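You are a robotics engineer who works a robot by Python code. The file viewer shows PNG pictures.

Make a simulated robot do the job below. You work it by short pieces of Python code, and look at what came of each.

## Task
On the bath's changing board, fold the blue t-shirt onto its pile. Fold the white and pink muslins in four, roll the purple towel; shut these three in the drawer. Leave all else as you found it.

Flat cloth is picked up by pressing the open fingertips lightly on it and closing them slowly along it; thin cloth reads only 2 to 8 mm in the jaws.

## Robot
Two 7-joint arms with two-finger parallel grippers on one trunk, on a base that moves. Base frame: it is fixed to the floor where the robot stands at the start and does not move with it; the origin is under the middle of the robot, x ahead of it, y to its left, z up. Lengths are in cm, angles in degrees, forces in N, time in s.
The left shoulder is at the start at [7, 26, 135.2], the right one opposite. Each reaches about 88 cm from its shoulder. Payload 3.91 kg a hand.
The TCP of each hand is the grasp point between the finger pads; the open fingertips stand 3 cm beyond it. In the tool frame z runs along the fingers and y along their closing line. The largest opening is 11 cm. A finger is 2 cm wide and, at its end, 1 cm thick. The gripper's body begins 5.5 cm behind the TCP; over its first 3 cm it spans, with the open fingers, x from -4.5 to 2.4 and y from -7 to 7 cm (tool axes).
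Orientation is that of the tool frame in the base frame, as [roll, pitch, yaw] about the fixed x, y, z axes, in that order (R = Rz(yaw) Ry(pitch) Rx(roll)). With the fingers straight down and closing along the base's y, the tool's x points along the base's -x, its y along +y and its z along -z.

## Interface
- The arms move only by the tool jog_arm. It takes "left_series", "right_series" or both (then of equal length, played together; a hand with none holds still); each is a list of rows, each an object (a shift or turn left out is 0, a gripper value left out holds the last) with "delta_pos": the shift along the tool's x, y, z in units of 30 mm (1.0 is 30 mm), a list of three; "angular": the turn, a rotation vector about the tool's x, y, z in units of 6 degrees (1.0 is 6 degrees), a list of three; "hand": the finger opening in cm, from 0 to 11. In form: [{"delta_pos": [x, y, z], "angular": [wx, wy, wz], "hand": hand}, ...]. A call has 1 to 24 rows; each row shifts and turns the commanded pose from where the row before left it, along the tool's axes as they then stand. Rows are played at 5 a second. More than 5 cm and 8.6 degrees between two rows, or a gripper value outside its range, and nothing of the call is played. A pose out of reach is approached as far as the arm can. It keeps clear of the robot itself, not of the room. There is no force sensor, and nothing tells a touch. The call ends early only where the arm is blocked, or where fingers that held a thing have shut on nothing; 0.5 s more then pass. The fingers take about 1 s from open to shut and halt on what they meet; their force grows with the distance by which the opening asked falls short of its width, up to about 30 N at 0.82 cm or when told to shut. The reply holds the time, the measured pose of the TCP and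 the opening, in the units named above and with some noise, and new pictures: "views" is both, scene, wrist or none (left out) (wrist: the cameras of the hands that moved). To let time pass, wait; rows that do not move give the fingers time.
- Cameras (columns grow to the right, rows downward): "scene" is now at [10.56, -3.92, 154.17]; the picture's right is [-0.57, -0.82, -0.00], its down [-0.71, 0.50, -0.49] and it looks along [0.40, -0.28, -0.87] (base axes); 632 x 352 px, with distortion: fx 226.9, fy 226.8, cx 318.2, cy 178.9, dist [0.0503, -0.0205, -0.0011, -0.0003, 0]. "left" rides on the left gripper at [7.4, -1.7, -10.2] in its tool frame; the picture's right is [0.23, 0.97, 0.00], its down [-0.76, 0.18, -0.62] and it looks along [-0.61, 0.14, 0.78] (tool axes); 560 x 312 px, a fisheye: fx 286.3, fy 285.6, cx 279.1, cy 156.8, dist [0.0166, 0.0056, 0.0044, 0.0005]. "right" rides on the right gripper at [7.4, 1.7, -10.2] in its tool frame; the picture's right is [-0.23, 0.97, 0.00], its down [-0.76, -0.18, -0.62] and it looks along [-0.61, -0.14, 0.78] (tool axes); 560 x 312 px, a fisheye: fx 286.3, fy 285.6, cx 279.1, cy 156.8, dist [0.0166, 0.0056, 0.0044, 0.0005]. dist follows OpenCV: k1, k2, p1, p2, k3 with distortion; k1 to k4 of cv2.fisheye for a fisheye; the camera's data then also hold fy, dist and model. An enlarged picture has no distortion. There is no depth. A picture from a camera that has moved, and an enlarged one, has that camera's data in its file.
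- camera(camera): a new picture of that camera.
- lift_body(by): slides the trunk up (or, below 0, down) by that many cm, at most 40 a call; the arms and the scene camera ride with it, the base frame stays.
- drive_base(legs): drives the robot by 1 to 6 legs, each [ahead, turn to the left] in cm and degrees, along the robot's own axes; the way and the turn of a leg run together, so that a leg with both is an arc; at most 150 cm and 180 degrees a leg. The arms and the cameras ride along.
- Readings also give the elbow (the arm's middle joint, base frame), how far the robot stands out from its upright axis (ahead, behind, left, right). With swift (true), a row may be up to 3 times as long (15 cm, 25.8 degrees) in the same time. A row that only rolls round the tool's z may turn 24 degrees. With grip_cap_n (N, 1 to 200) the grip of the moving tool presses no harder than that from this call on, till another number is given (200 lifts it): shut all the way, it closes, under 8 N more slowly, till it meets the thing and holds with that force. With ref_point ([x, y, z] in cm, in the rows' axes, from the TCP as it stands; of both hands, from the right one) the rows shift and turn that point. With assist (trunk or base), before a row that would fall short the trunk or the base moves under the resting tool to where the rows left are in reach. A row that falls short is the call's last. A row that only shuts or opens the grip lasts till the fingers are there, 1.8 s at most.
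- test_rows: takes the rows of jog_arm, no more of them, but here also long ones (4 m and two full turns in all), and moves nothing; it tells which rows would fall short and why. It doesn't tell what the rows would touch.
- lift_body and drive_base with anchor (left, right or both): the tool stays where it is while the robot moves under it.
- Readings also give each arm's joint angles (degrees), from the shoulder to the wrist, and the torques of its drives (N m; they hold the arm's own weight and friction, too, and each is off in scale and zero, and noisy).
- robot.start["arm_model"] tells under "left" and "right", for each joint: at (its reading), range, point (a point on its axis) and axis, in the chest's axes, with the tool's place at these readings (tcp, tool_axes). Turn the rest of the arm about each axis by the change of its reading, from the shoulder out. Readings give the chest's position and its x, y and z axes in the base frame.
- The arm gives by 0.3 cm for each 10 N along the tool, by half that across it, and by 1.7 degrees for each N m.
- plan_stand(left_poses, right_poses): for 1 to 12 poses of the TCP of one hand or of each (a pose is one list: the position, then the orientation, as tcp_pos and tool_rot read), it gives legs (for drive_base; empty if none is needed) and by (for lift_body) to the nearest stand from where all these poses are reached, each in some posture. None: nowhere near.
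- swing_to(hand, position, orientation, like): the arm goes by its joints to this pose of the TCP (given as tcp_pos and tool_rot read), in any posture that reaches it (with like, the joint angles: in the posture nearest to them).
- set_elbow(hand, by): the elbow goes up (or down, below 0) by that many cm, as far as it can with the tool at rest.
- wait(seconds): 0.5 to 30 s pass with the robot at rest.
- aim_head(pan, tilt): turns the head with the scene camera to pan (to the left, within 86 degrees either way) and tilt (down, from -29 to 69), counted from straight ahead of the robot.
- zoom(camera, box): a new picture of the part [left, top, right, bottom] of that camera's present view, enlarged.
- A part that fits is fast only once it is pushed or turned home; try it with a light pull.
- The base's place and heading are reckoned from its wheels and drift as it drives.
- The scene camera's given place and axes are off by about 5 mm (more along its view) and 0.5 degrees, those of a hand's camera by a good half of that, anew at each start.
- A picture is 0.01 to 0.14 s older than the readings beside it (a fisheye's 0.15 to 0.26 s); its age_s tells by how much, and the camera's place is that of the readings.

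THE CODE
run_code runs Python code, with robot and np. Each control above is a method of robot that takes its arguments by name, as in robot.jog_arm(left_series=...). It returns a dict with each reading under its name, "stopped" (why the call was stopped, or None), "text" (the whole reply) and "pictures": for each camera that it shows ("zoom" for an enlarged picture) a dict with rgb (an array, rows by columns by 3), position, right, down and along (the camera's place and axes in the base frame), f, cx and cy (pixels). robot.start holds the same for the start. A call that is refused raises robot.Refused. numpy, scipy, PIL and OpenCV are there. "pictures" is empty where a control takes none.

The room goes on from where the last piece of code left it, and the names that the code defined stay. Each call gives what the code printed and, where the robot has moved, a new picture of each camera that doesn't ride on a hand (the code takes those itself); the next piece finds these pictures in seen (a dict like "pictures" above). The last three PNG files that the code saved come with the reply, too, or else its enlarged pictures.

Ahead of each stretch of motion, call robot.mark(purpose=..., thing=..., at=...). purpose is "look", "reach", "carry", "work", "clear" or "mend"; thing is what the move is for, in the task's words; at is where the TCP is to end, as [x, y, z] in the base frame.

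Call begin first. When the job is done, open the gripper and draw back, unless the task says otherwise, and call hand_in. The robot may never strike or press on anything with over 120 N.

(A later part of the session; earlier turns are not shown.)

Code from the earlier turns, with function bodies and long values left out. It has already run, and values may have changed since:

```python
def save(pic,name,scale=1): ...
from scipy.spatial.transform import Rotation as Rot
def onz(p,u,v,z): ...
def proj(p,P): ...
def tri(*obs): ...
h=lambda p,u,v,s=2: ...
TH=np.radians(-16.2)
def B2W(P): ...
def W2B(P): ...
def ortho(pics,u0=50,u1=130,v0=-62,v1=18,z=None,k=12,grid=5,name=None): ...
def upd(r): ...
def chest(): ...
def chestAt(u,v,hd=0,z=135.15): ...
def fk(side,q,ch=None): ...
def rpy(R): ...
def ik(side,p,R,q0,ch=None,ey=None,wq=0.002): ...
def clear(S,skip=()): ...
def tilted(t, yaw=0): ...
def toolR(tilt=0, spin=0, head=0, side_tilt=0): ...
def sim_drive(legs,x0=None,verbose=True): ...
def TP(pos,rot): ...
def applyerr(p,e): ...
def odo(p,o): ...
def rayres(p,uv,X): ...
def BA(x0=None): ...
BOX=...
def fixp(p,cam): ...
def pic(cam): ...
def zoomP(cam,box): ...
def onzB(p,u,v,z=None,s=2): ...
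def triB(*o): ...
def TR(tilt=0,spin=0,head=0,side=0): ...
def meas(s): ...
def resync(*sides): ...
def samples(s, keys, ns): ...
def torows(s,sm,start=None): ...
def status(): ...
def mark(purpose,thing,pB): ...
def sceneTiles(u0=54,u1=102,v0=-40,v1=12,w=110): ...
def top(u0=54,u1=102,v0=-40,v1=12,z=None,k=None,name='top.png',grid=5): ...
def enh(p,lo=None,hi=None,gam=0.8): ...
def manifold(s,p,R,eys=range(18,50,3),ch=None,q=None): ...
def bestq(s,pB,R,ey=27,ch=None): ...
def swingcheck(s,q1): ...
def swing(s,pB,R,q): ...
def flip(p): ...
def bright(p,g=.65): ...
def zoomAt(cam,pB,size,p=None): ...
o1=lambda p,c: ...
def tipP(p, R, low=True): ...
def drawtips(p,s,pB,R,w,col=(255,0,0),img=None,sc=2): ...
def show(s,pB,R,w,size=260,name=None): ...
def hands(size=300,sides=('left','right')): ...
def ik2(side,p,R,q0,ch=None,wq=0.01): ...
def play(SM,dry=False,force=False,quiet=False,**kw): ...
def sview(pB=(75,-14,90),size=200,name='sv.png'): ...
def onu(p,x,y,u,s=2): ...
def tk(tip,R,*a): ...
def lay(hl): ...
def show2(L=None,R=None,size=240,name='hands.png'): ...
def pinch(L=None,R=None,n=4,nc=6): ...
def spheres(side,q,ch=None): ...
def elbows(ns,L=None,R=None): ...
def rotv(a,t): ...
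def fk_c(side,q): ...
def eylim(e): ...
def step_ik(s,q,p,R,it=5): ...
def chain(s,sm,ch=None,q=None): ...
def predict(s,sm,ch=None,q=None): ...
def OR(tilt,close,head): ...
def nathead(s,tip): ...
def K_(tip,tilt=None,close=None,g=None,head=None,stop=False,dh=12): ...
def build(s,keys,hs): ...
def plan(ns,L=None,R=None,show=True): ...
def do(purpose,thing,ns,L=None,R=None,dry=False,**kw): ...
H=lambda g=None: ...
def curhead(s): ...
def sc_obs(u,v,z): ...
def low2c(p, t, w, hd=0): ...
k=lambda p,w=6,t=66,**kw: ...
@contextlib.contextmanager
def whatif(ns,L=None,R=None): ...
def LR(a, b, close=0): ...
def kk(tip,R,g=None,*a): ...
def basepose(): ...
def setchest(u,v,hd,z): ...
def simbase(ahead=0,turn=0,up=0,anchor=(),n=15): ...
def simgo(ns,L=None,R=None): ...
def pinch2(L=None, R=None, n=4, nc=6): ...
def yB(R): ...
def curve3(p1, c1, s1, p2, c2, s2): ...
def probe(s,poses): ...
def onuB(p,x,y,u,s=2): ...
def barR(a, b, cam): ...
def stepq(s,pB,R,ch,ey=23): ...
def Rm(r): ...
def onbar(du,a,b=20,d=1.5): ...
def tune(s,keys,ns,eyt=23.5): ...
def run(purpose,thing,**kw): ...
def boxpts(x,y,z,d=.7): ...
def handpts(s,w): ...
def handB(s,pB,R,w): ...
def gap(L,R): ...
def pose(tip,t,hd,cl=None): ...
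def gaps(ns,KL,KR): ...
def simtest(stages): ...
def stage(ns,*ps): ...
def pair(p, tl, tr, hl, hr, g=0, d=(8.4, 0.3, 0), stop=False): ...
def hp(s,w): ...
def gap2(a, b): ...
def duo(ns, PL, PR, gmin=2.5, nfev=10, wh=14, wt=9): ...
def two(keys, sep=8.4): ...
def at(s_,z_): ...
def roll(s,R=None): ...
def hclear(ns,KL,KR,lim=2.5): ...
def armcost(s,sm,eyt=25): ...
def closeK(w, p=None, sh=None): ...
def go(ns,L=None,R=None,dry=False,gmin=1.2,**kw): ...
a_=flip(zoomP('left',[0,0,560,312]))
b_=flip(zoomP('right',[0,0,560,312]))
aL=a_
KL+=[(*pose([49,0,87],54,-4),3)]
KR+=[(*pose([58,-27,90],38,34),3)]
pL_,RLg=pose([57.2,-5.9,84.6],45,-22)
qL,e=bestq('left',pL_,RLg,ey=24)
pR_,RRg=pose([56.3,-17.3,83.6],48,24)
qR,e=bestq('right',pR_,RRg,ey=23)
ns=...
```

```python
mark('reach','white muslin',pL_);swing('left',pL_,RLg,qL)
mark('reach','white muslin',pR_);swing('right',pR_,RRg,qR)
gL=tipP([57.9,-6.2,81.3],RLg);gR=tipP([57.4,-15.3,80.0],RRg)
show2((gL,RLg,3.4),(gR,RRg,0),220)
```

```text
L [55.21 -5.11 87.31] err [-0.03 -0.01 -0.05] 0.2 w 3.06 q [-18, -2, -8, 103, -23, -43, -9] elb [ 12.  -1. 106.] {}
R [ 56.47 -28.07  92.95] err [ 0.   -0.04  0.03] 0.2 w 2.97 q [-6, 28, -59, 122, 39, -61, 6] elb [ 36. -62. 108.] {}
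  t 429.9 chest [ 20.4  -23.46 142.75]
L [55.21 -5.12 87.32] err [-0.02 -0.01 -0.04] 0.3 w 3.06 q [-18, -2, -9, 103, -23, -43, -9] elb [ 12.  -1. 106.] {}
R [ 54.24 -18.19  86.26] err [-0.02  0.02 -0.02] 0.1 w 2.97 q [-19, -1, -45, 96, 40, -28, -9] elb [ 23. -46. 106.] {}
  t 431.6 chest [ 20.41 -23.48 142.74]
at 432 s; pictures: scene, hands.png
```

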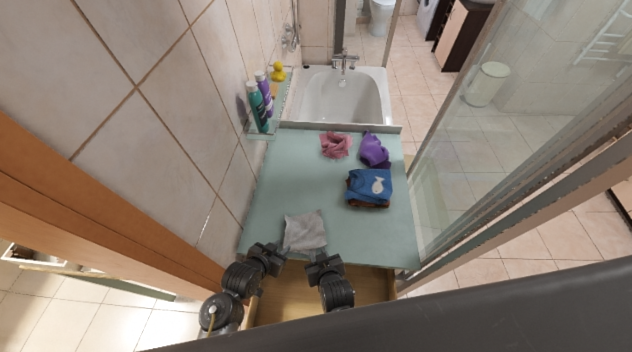

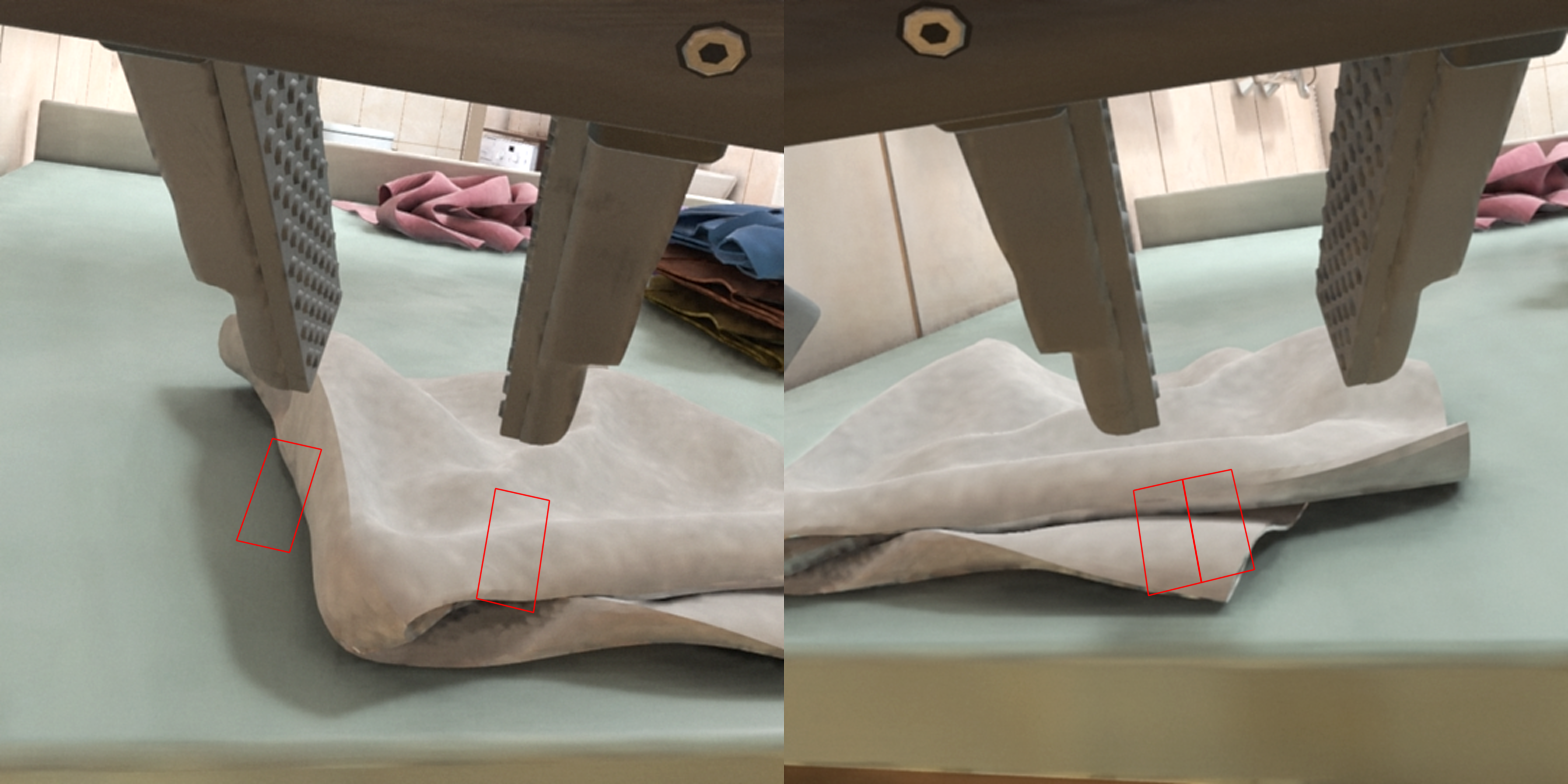

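```python
gL=tipP([57.9,-6.3,81.2],RLg)
KL=[(gL+[-.2,0,1.5],None,3.4),(gL,None,3.4,'s'),(None,None,1.5),(None,None,0),(None,None,0),(None,None,0)]
KR=[(tipP([56.7,-16,82.3],RRg),None,1.4),(tipP([57.3,-15.4,81],RRg),None,0),(tipP([57.65,-15.3,80.0],RRg),None,0,'s'),(None,None,0,'s'),(tipP([58.1,-18.3,80.0],RRg),None,0,'s'),(tipP([57.3,-17.8,82.6],RRg),None,2.6)]
ns=[2,2,3,2,5,3];print(gaps(ns,KL,KR));mark('work','white muslin',KR[-2][0]);go(ns,L=KL,R=KR,quiet=True)
gR=tipP([58.3,-17.5,79.9],RRg)
show2((gL,RLg,0.4),(gR,RRg,2.6),220);top(52,78,-28,6)
```

```text
[1.0, 0.4, 0.3, 0.4, 0.6, 2.0, 3.0, 2.5]
hand gap [1.9, 1.0, 0.6, 0.4, 0.6, 0.6, 0.6, 0.6, 0.6, 0.9, 1.6, 2.4, 3.1, 3.4, 3.1, 2.5, 2.5]
Traceback (most recent call last):
  File "code194", line 4, in <module>
    ns=[2,2,3,2,5,3];print(gaps(ns,KL,KR));mark('work','white muslin',KR[-2][0]);go(ns,L=KL,R=KR,quiet=True)
                                                                                 ~~^^^^^^^^^^^^^^^^^^^^^^^^^
  File "code185", line 7, in go
    if not dry: raise RuntimeError('hands too close')
                ^^^^^^^^^^^^^^^^^^^^^^^^^^^^^^^^^^^^^
RuntimeError: hands too close
at 432 s; pictures: none, as the robot has not moved
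```

```python
RLg=OR(47,-42,-42);RRg=OR(50,27,27);gL=tipP([57.9,-6.5,81.2],RLg)
KL=[(gL+[-.3,.3,1.8],RLg,3.6),(gL,None,3.6,'s'),(None,None,1.5),(None,None,0),(None,None,0),(None,None,0)]
KR=[(tipP([56.7,-16.6,82.5],RRg),RRg,1.4),(tipP([57.3,-15.4,81],RRg),None,0),(tipP([57.65,-15.3,80.0],RRg),None,0,'s'),(None,None,0,'s'),(tipP([58.1,-18.3,80.0],RRg),None,0,'s'),(tipP([57.3,-17.8,82.6],RRg),None,2.6)]
ns=[4,2,3,2,5,3];print(gaps(ns,KL,KR));elbows(ns,KL,KR);mark('work','white muslin',KR[-2][0]);go(ns,L=KL,R=KR,quiet=True)
gR=tipP([58.3,-17.5,79.9],RRg)
show2((gL,RLg,0.4),(gR,RRg,2.6),220);top(52,78,-28,6)
```

```text
[3.6, 4.4, 2.8, 3.0, 3.0, 3.3, 4.9, 5.9, 5.4]
left ey [26, 29, 30, 30, 30, 30, 30, 30, 30, 30] J5 [-30, -46, -46, -45, -45, -45, -45, -45, -45, -45] {'wall': (-2.6, 9)} 0.0
right ey [23, 24, 23, 23, 23, 23, 24, 25, 25, 25] J5 [39, 36, 35, 34, 34, 34, 33, 32, 32, 34] {} 0.01
rows 19 max step 1.2 cm 6.8 deg
  left q [-7, 6, -9, 89, -45, -33, -4] ikerr 0.00 dq 9 maxJ5 48 elb [ 18.   6. 105.] {'wall': (-2.6, 9)}
  right q [-18, 2, -44, 95, 34, -26, -5] ikerr 0.01 dq 3 maxJ5 39 elb [ 25. -48. 106.] {}
  test: every row is in reach
Traceback (most recent call last):
  File "code195", line 4, in <module>
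    ns=[4,2,3,2,5,3];print(gaps(ns,KL,KR));elbows(ns,KL,KR);mark('work','white muslin',KR[-2][0]);go(ns,L=KL,R=KR,quiet=True)
                                                                                                  ~~^^^^^^^^^^^^^^^^^^^^^^^^^
  File "code185", line 8, in go
    return _go(ns,L=L,R=R,dry=dry,**kw)
  File "code17", line 75, in go
    return play(SM,dry,**kw)
  File "code28", line 33, in play
    if bad and not force: raise RuntimeError('NOT PLAYED')
                          ^^^^^^^^^^^^^^^^^^^^^^^^^^^^^^^^
RuntimeError: NOT PLAYED
at 432 s; pictures: scene
```

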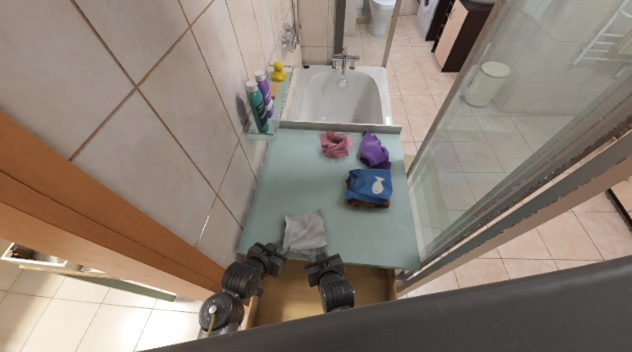

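```python
for hl_,tl_,hr_ in((-26,45,36),(-30,44,34),(-24,48,38),(-28,48,32)):
    RLg=OR(tl_,hl_,hl_);RRg=OR(50,hr_,hr_);gL=tipP([57.9,-6.3,81.2],RLg)
    KL=[(gL+[-.3,.1,1.8],RLg,3.5),(gL,None,3.5,'s')];KR=[(tipP([56.7,-16.6,82.5],RRg),RRg,1.4),(tipP([57.7,-15.2,80],RRg),None,0)]
    print(hl_,tl_,hr_,gaps([3,3],KL,KR));elbows([3,3],KL,None)
```

```text
-26 45 36 [3.6, 3.4, 2.3]
left ey [25, 25, 25] J5 [-25, -28, -26] {} 0.0
-30 44 34 [3.7, 3.5, 2.5]
left ey [25, 26, 26] J5 [-27, -33, -31] {'wall': (2.8, 9)} 0.0
-24 48 38 [3.7, 3.5, 2.4]
left ey [24, 25, 25] J5 [-24, -26, -25] {} 0.0
-28 48 32 [3.4, 3.0, 2.0]
left ey [25, 26, 26] J5 [-26, -31, -30] {} 0.0
at 432 s; pictures: none, as the robot has not moved
```

```python
RLg=OR(46,-28,-28);RRg=OR(50,34,34);gL=tipP([57.9,-6.3,81.2],RLg)
KL=[(gL+[-.3,.1,1.8],RLg,3.5),(gL,None,3.5,'s'),(None,None,1.5),(None,None,0),(None,None,0),(None,None,0)]
KR=[(tipP([56.7,-16.6,82.5],RRg),RRg,1.4),(tipP([57.3,-15.3,81],RRg),None,0),(tipP([57.7,-15.1,80.0],RRg),None,0,'s'),(None,None,0,'s'),(tipP([58.2,-18.1,80.0],RRg),None,0,'s'),(tipP([57.3,-17.8,82.6],RRg),None,2.6)]
ns=[3,2,3,2,5,3];mark('work','white muslin',KR[-2][0]);go(ns,L=KL,R=KR,quiet=True)
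gR=tipP([58.5,-17.3,79.9],RRg)
show2((gL,RLg,0.4),(gR,RRg,2.6),220);top(52,78,-28,6)
```

```text
L [55.96 -5.27 83.93] err [-0.03  0.02 -0.  ] 0.0 w 0.23 q [-14, 1, -9, 94, -29, -36, -8] elb [ 15.   2. 105.] {}
R [ 55.37 -19.12  85.15] err [-0.02 -0.04 -0.07] 0.3 w 2.6 q [-17, 6, -44, 97, 27, -28, -2] elb [ 26. -51. 106.] {}
  t 436.1 chest [ 20.4  -23.47 142.74]
at 436 s; pictures: scene, hands.png, top.png
```

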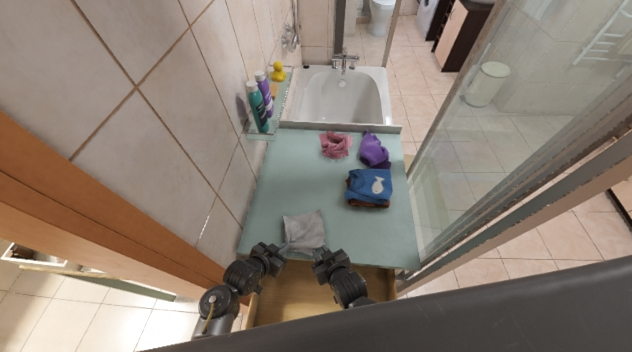

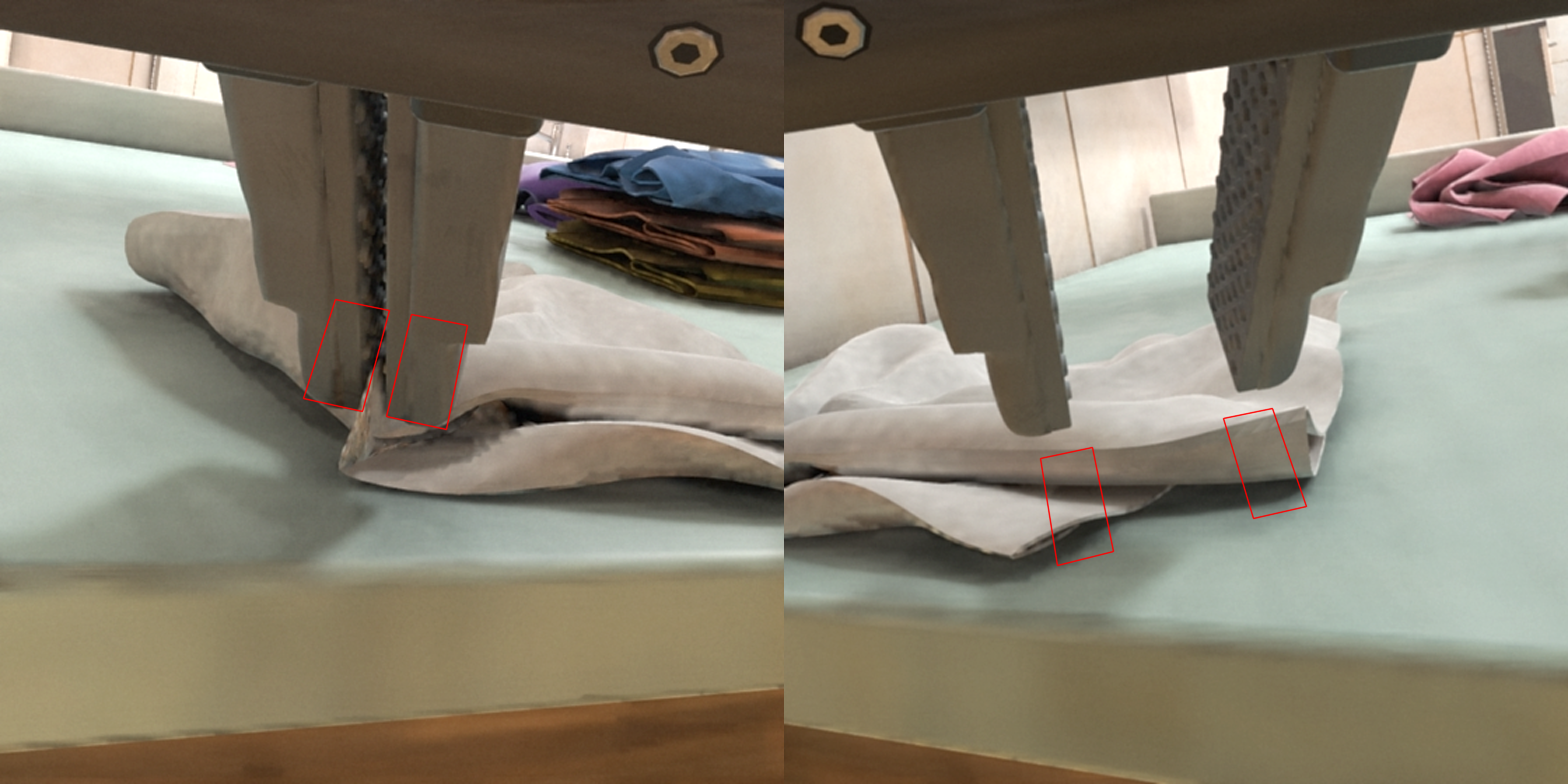

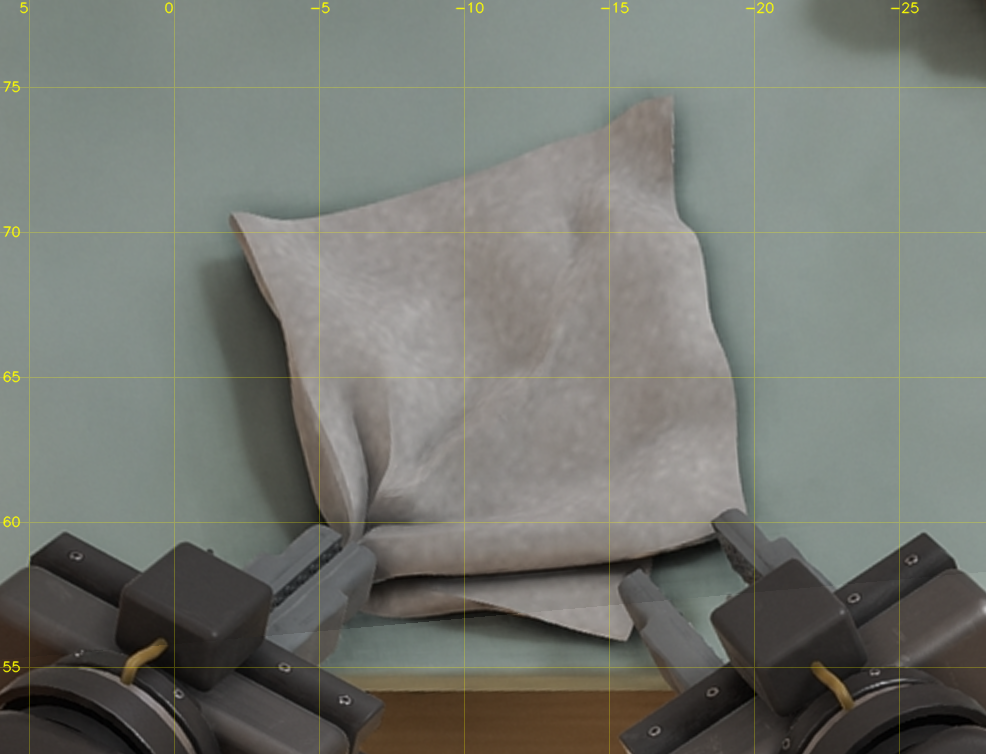

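```python
RRg=OR(40,62,62);RL2=OR(50,-24,-24)
gR=tipP([59.3,-17.9,80.35],RRg)
KR=[(tipP([58.8,-19.3,83.2],RRg),RRg,3.6)]
KL=[(None,None,0)]
elbows([5],None,KR);mark('reach','white muslin',gR);go([5],R=KR,quiet=True)
show2(None,(gR,RRg,3.6),260)
```

```text
right ey [30, 35, 37] J5 [22, 2, -18] {} 0.01
L [55.94 -5.25 83.93] err [-0.06  0.03 -0.  ] 0.1 w 0.23 q [-14, 1, -9, 94, -29, -36, -8] elb [ 15.   2. 105.] {}
R [ 57.89 -21.    86.09] err [-0.01 -0.    0.01] 0.3 w 3.7 q [-4, 20, -40, 102, -18, -43, 17] elb [ 37. -58. 106.] {}
  t 437.7 chest [ 20.37 -23.45 142.74]
at 438 s; pictures: scene, hands.png
```

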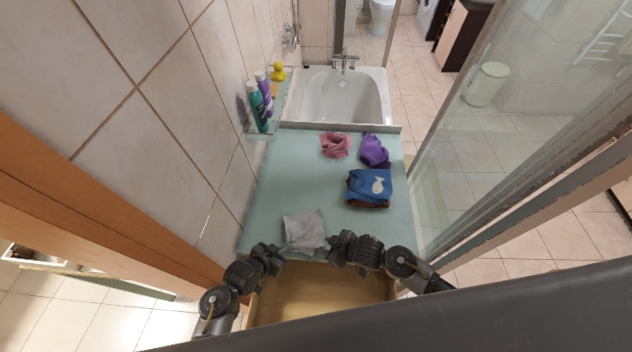

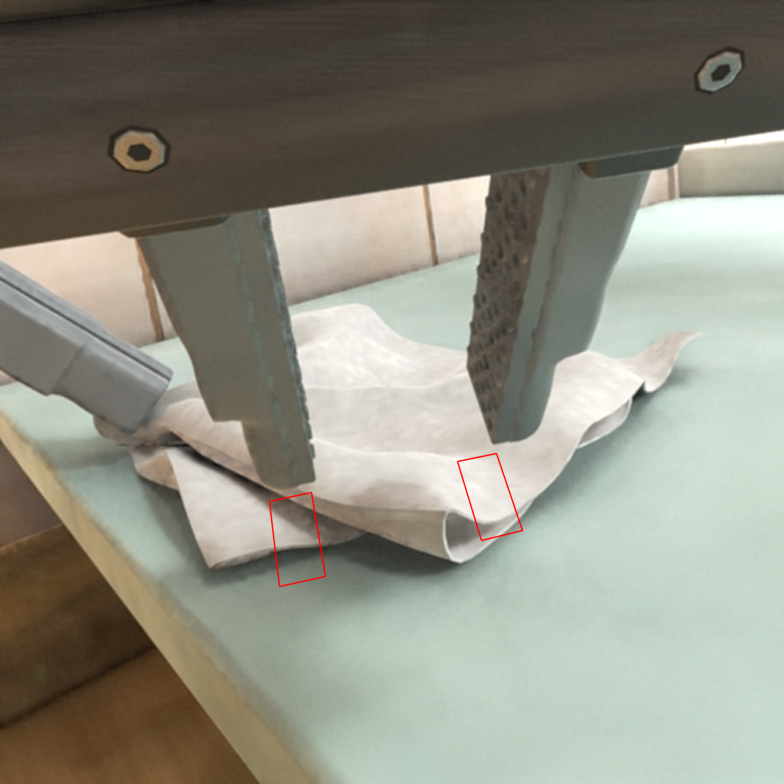

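```python
status()
print(BOX)
```

```text
L [55.94 -5.25 83.93] err [-0.06  0.03 -0.  ] 0.1 w 0.23 q [-14, 1, -9, 94, -29, -36, -8] elb [ 15.   2. 105.] {}
R [ 57.89 -21.    86.09] err [-0.01 -0.    0.01] 0.3 w 3.7 q [-4, 20, -40, 102, -18, -43, 17] elb [ 37. -58. 106.] {}
  t 437.7 chest [ 20.37 -23.45 142.74]
{'wall': ([41, 11.8, 0], [200, 28, 250]), 'post': ([52.4, -58.5, 0], [56, -54.8, 250]), 'glass': ([56, -58, 0], [100, -54.3, 250]), 'board': ([54.7, -53.5, 77], [120, 11.5, 79.7]), 'pile': ([75.5, -45, 79], [92.5, -26, 88]), 'shelf': ([91, 0.5, 99], [135, 12, 104.5]), 'rail': ([120, -54, 79], [122, 12, 85]), 'bottles': ([93, 3, 99], [115, 12, 121]), 'dfront': ([28, -47.6, 65], [30.7, 6, 76.5]), 'dleft': ([30, 2.6, 65], [56, 3.9, 75.3]), 'dright': ([30, -45.5, 65], [56, -44.2, 75.3]), 'dfloor': ([30, -45, 64], [62, 3.5, 68.0]), 'bath': ([55.7, -53.5, 0], [120, 11.5, 64])}
at 438 s; pictures: none, as the robot has not moved
```

```python
top(50,80,-28,6)
show2(None,(gR,RRg,3.6),300)
sview((62,-12,80),140)
```

```text
at 438 s; pictures: top.png, hands.png, sv.png
```

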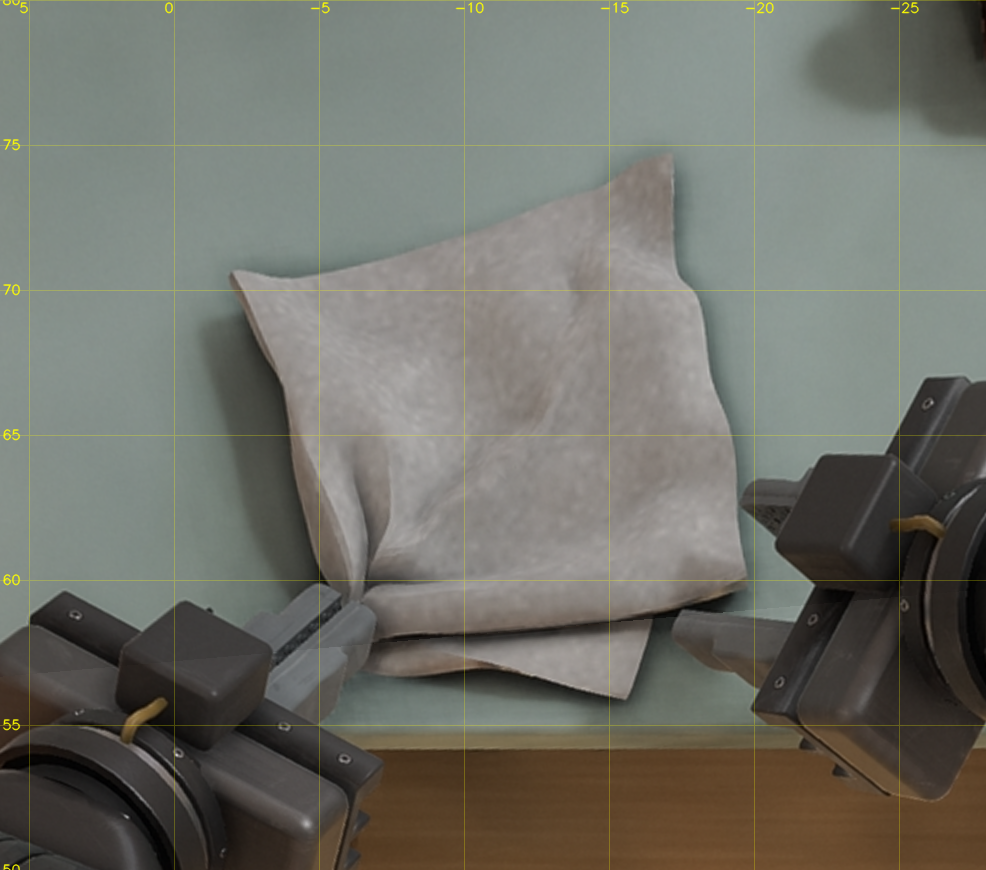

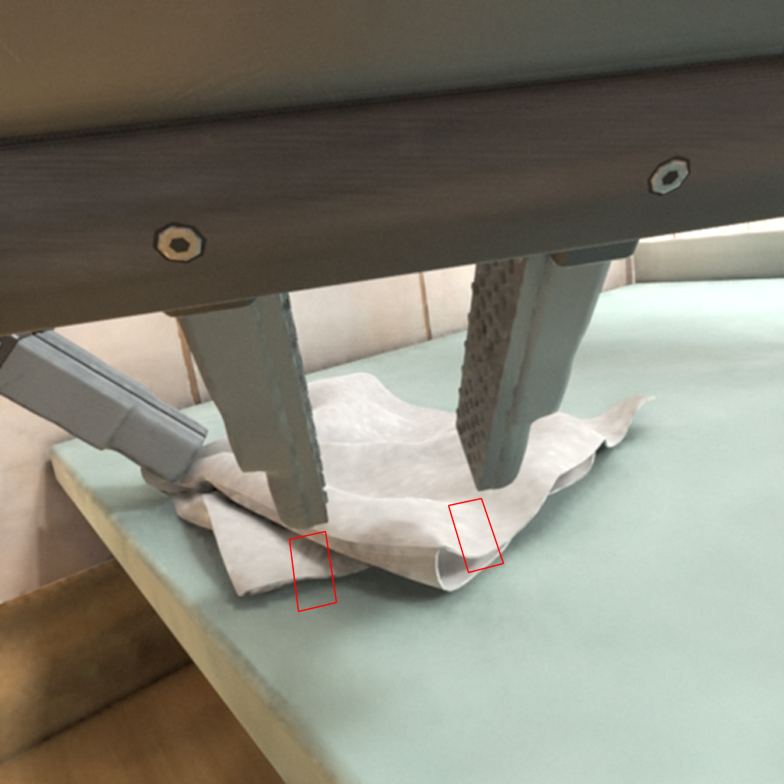

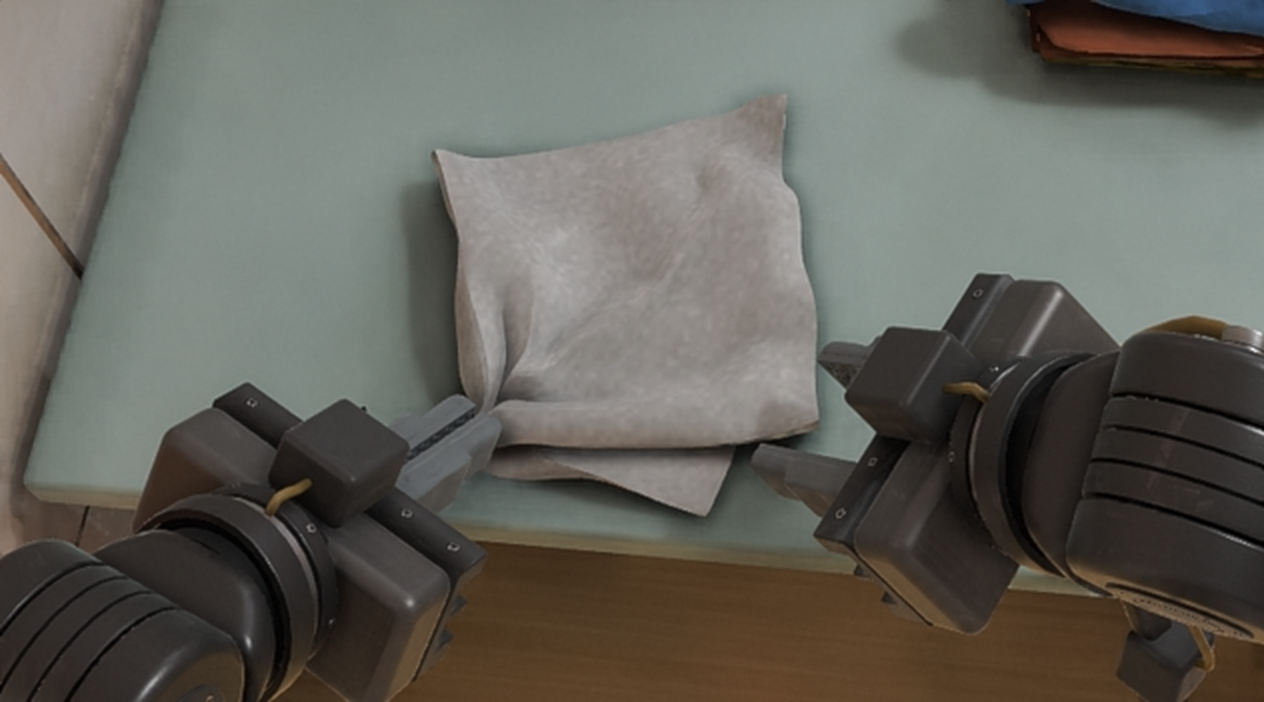

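```python
gR=tipP([59.4,-17.7,80.3],RRg)
mark('reach','white muslin',gR)
ns,kk=closeK(3.6)
r=go([3,1]+ns,R=[(gR,RRg,3.6,'s'),(None,None,3.6,'s')]+kk,quiet=True)
status()
hands(260)
sview((62,-12,80),140)
```

```text
L [55.96 -5.27 83.93] err [-0.03  0.02 -0.  ] 0.0 w 0.23 q [-14, 1, -9, 94, -29, -36, -8] elb [ 15.   2. 105.] {}
R [ 58.52 -19.38  83.17] err [ 0.03  0.02 -0.01] 0.3 w 0.18 q [-2, 17, -41, 94, -15, -39, 14] elb [ 37. -56. 106.] {}
  t 441.2 chest [ 20.4  -23.46 142.74]
L [55.96 -5.27 83.93] err [-0.03  0.02 -0.  ] 0.0 w 0.23 q [-14, 1, -9, 94, -29, -36, -8] elb [ 15.   2. 105.] {}
R [ 58.52 -19.38  83.17] err [ 0.03  0.02 -0.01] 0.3 w 0.18 q [-2, 17, -41, 94, -15, -39, 14] elb [ 37. -56. 106.] {}
  t 441.2 chest [ 20.4  -23.46 142.74]
at 441 s; pictures: scene, hands.png, sv.png
```

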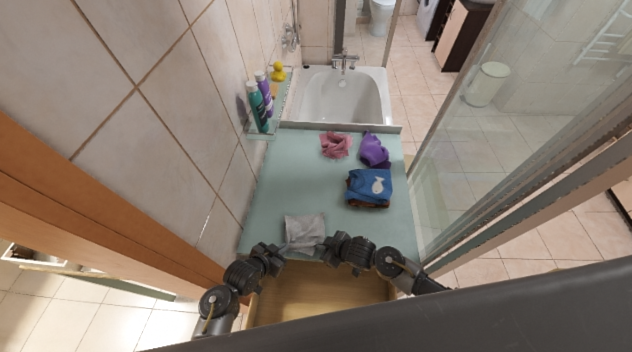

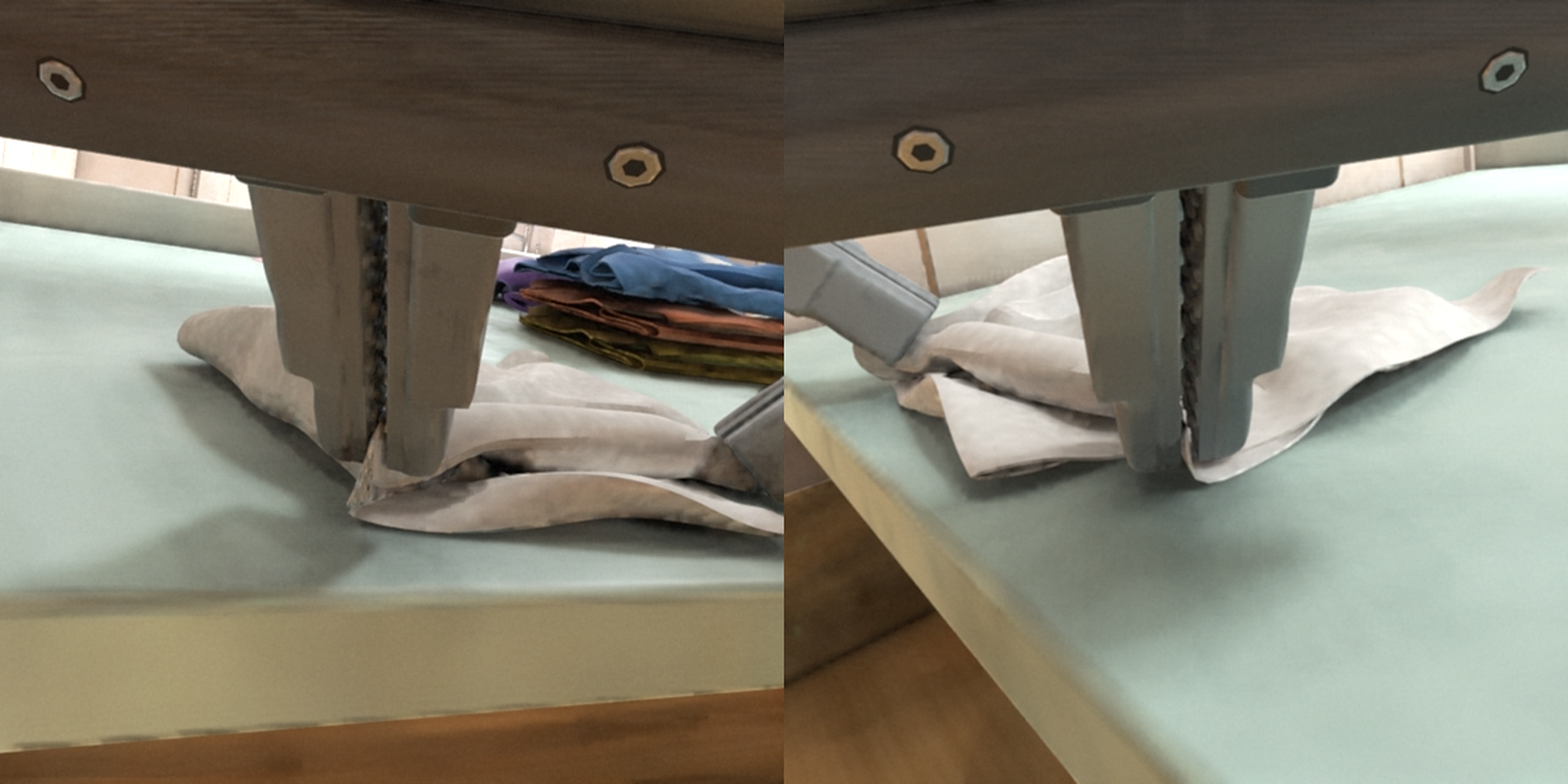

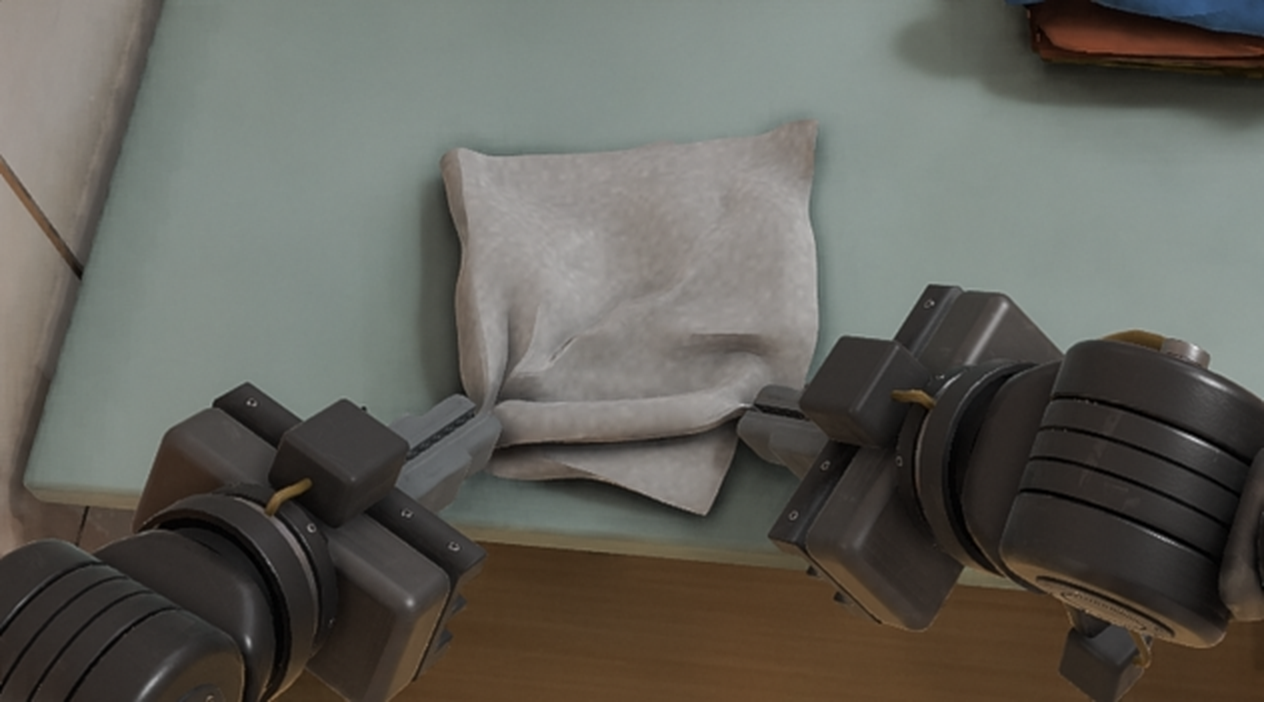

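```python
RL2=OR(50,-24,-24)
k1=(tipP([57.8,-6.2,80.7],RLg),RLg,0,'s')
k2=(None,None,1.7,'s')
k3=(tipP([56.6,-6.4,82.6],RL2),RL2,1.7)
k4=(tipP([56.9,-8.0,82.3],RL2),RL2,1.7,'s')
kr=[(tipP([59.2,-17.7,80.8],RRg),RRg,0,'s'),(None,None,0),(None,None,0),(None,None,0)]
mark('work','white muslin',k4[0])
r=go([1,1,2,2],L=[k1,k2,k3,k4],R=kr,quiet=True)
status()
top(50,80,-28,6)
hands(260)
```

```text
L [54.81 -7.03 84.9 ] err [ 0.01  0.04 -0.02] 0.1 w 1.73 q [-18, -2, -9, 96, -23, -32, -12] elb [ 12.  -1. 106.] {}
R [ 58.3  -19.44  83.68] err [ 0.   -0.03  0.  ] 0.3 w 0.18 q [-3, 18, -41, 95, -15, -40, 14] elb [ 37. -56. 106.] {}
  t 443.0 chest [ 20.39 -23.48 142.74]
L [54.81 -7.03 84.9 ] err [ 0.01  0.04 -0.02] 0.1 w 1.73 q [-18, -2, -9, 96, -23, -32, -12] elb [ 12.  -1. 106.] {}
R [ 58.3  -19.44  83.68] err [ 0.   -0.03  0.  ] 0.3 w 0.18 q [-3, 18, -41, 95, -15, -40, 14] elb [ 37. -56. 106.] {}
  t 443.0 chest [ 20.39 -23.48 142.74]
at 443 s; pictures: scene, top.png, hands.png
```

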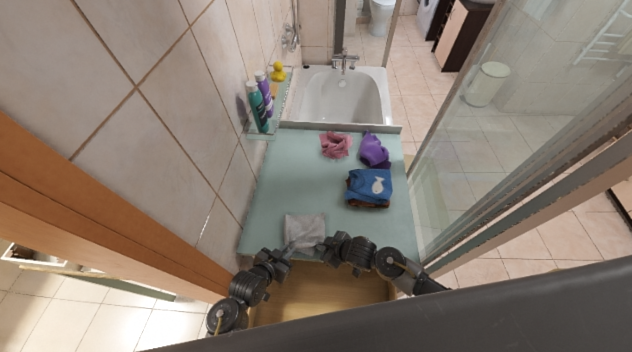

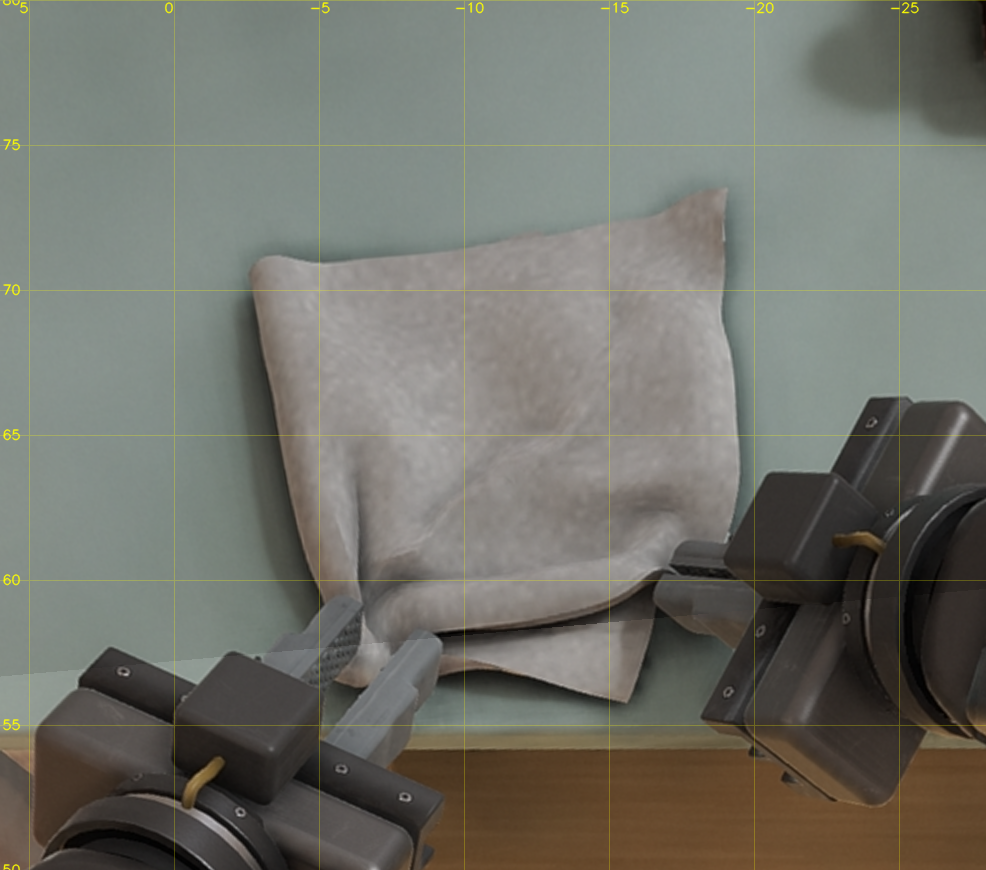

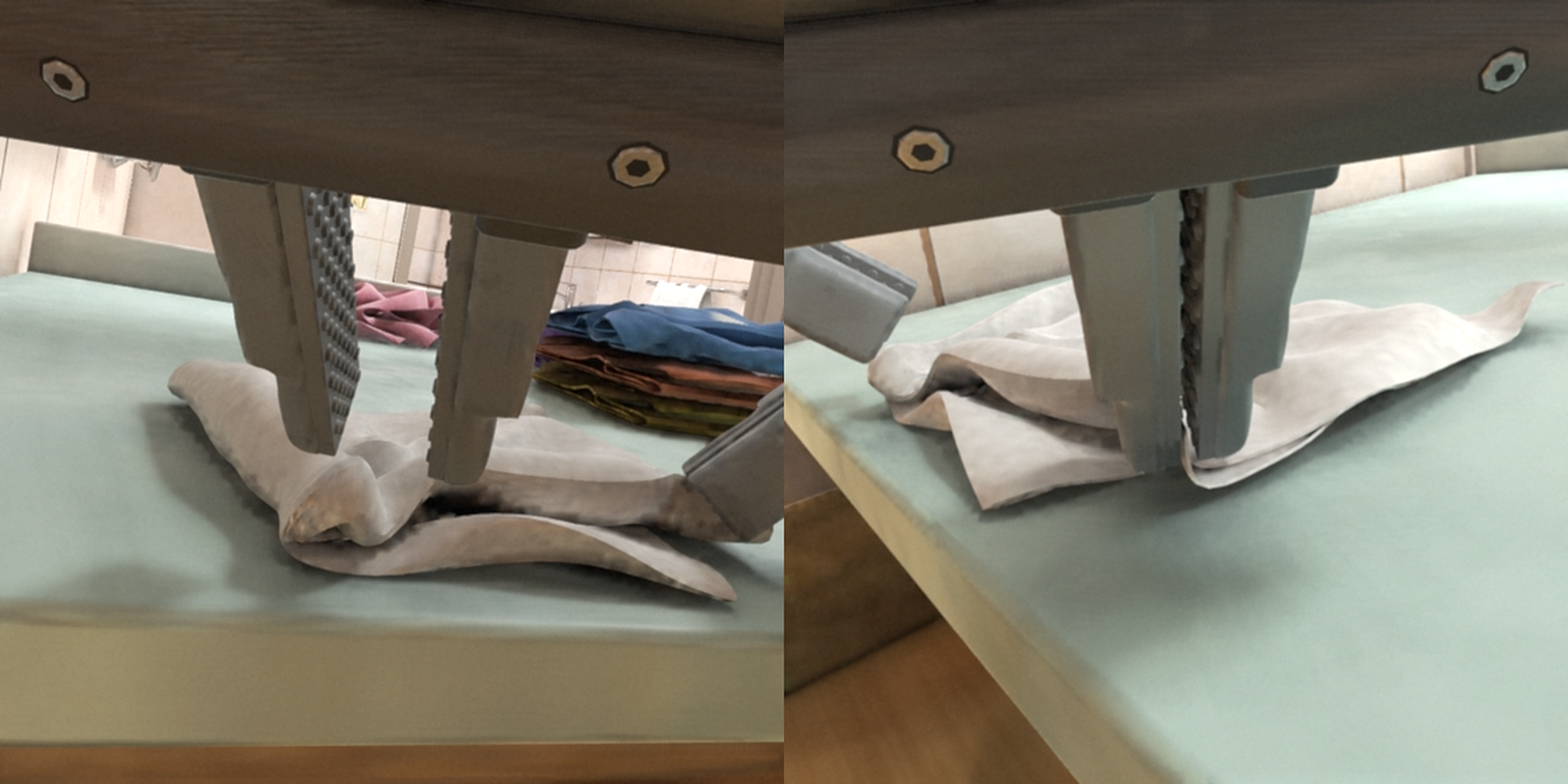

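```python
RL2=OR(56,-22,-22)
def edgeP(c,R_):
    # TCP that puts the lowest (rear) edge of the fingertip ends at c
    Rb=Rot.from_euler('z',-TH).as_matrix()@R_
    x=Rb[:,0]*(1 if Rb[2,0]<0 else -1)
    return np.array(c,float)-0.9*x-3*Rb[:,2]
e0=edgeP([56.8,-9.4,82.2],RL2);e1=edgeP([56.95,-9.6,80.0],RL2);e2=edgeP([56.75,-12.5,80.0],RL2)
r1=tipP([59.2,-17.7,81.2],RRg);r2=tipP([58.2,-17.7,81.2],RRg)
KL=[(e0,RL2,0,'s'),(e1,RL2,0,'s'),(e2,RL2,0,'s')]
KR=[(r1,RRg,0,'s'),(None,None,0,'s'),(r2,RRg,0,'s')]
ns=[2,2,4]
print(gaps(ns,KL,KR))
show2((e1,RL2,0),None,260)
go(ns,L=KL,R=KR,dry=True)
```

```text
[4.2, 4.6, 3.3, 2.2]
rows 8 max step 1.1 cm 3.6 deg
  left q [-19, -7, -12, 87, -17, -18, -19] ikerr 0.00 dq 5 maxJ5 22 elb [ 13.  -4. 106.] {}
  right q [-4, 18, -41, 97, -14, -41, 13] ikerr 0.00 dq 1 maxJ5 15 elb [ 36. -56. 106.] {}
  test: every row is in reach
at 443 s; pictures: scene, hands.png
```

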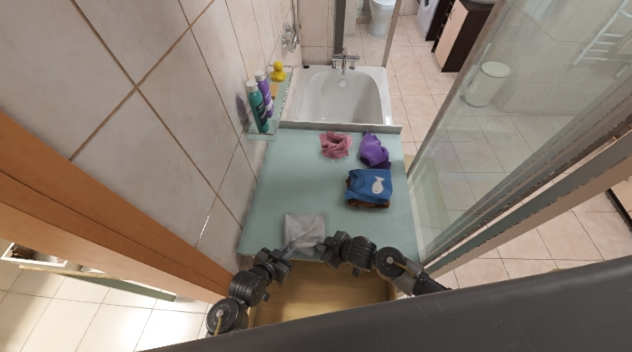

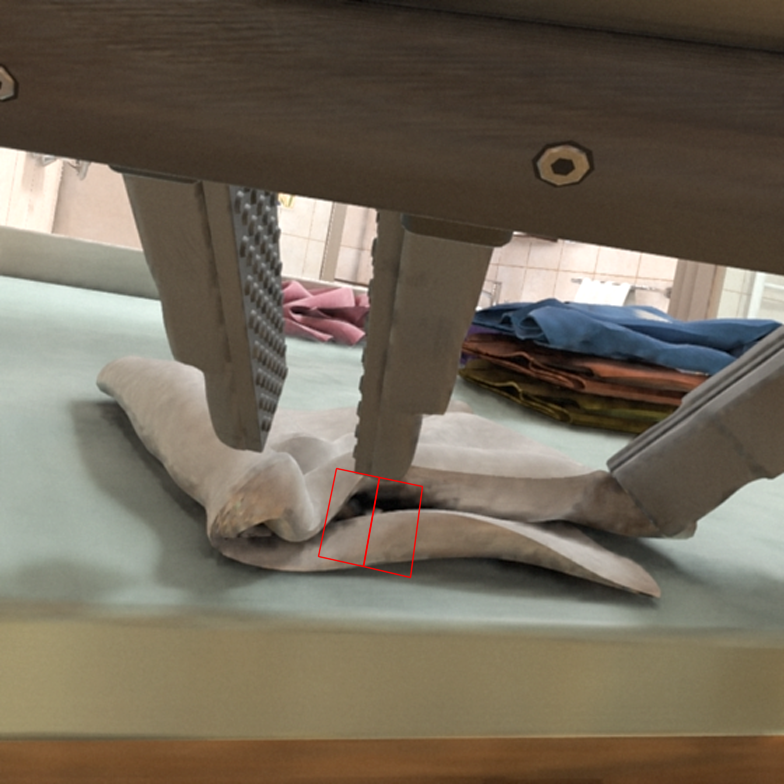

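```python
e0=edgeP([56.8,-10.0,82.0],RL2);e1=edgeP([57.35,-10.2,80.0],RL2);e2=edgeP([57.0,-12.9,80.0],RL2)
r1=tipP([59.5,-17.9,81.2],RRg);r2=tipP([58.6,-18.0,81.2],RRg)
KL=[(e0,RL2,0,'s'),(e1,RL2,0,'s'),(e2,RL2,0,'s')]
KR=[(r1,RRg,0,'s'),(None,None,0,'s'),(r2,RRg,0,'s')]
print(gaps(ns,KL,KR))
mark('work','white muslin',e2)
r=go([2,2,4],L=KL,R=KR,quiet=True)
top(50,80,-28,6)
hands(260)
```

```text
[4.0, 4.2, 3.2, 2.1]
L [ 55.25 -12.02  82.64] err [0.09 0.13 0.22] 0.5 w 0.0 q [-19, -8, -11, 86, -18, -18, -20] elb [ 13.  -4. 106.] {}
R [ 57.66 -19.69  84.1 ] err [-0.03  0.01  0.02] 0.2 w 0.18 q [-4, 18, -41, 97, -15, -40, 14] elb [ 37. -56. 106.] {}
  t 444.9 chest [ 20.33 -23.47 142.75]
at 445 s; pictures: scene, top.png, hands.png
```

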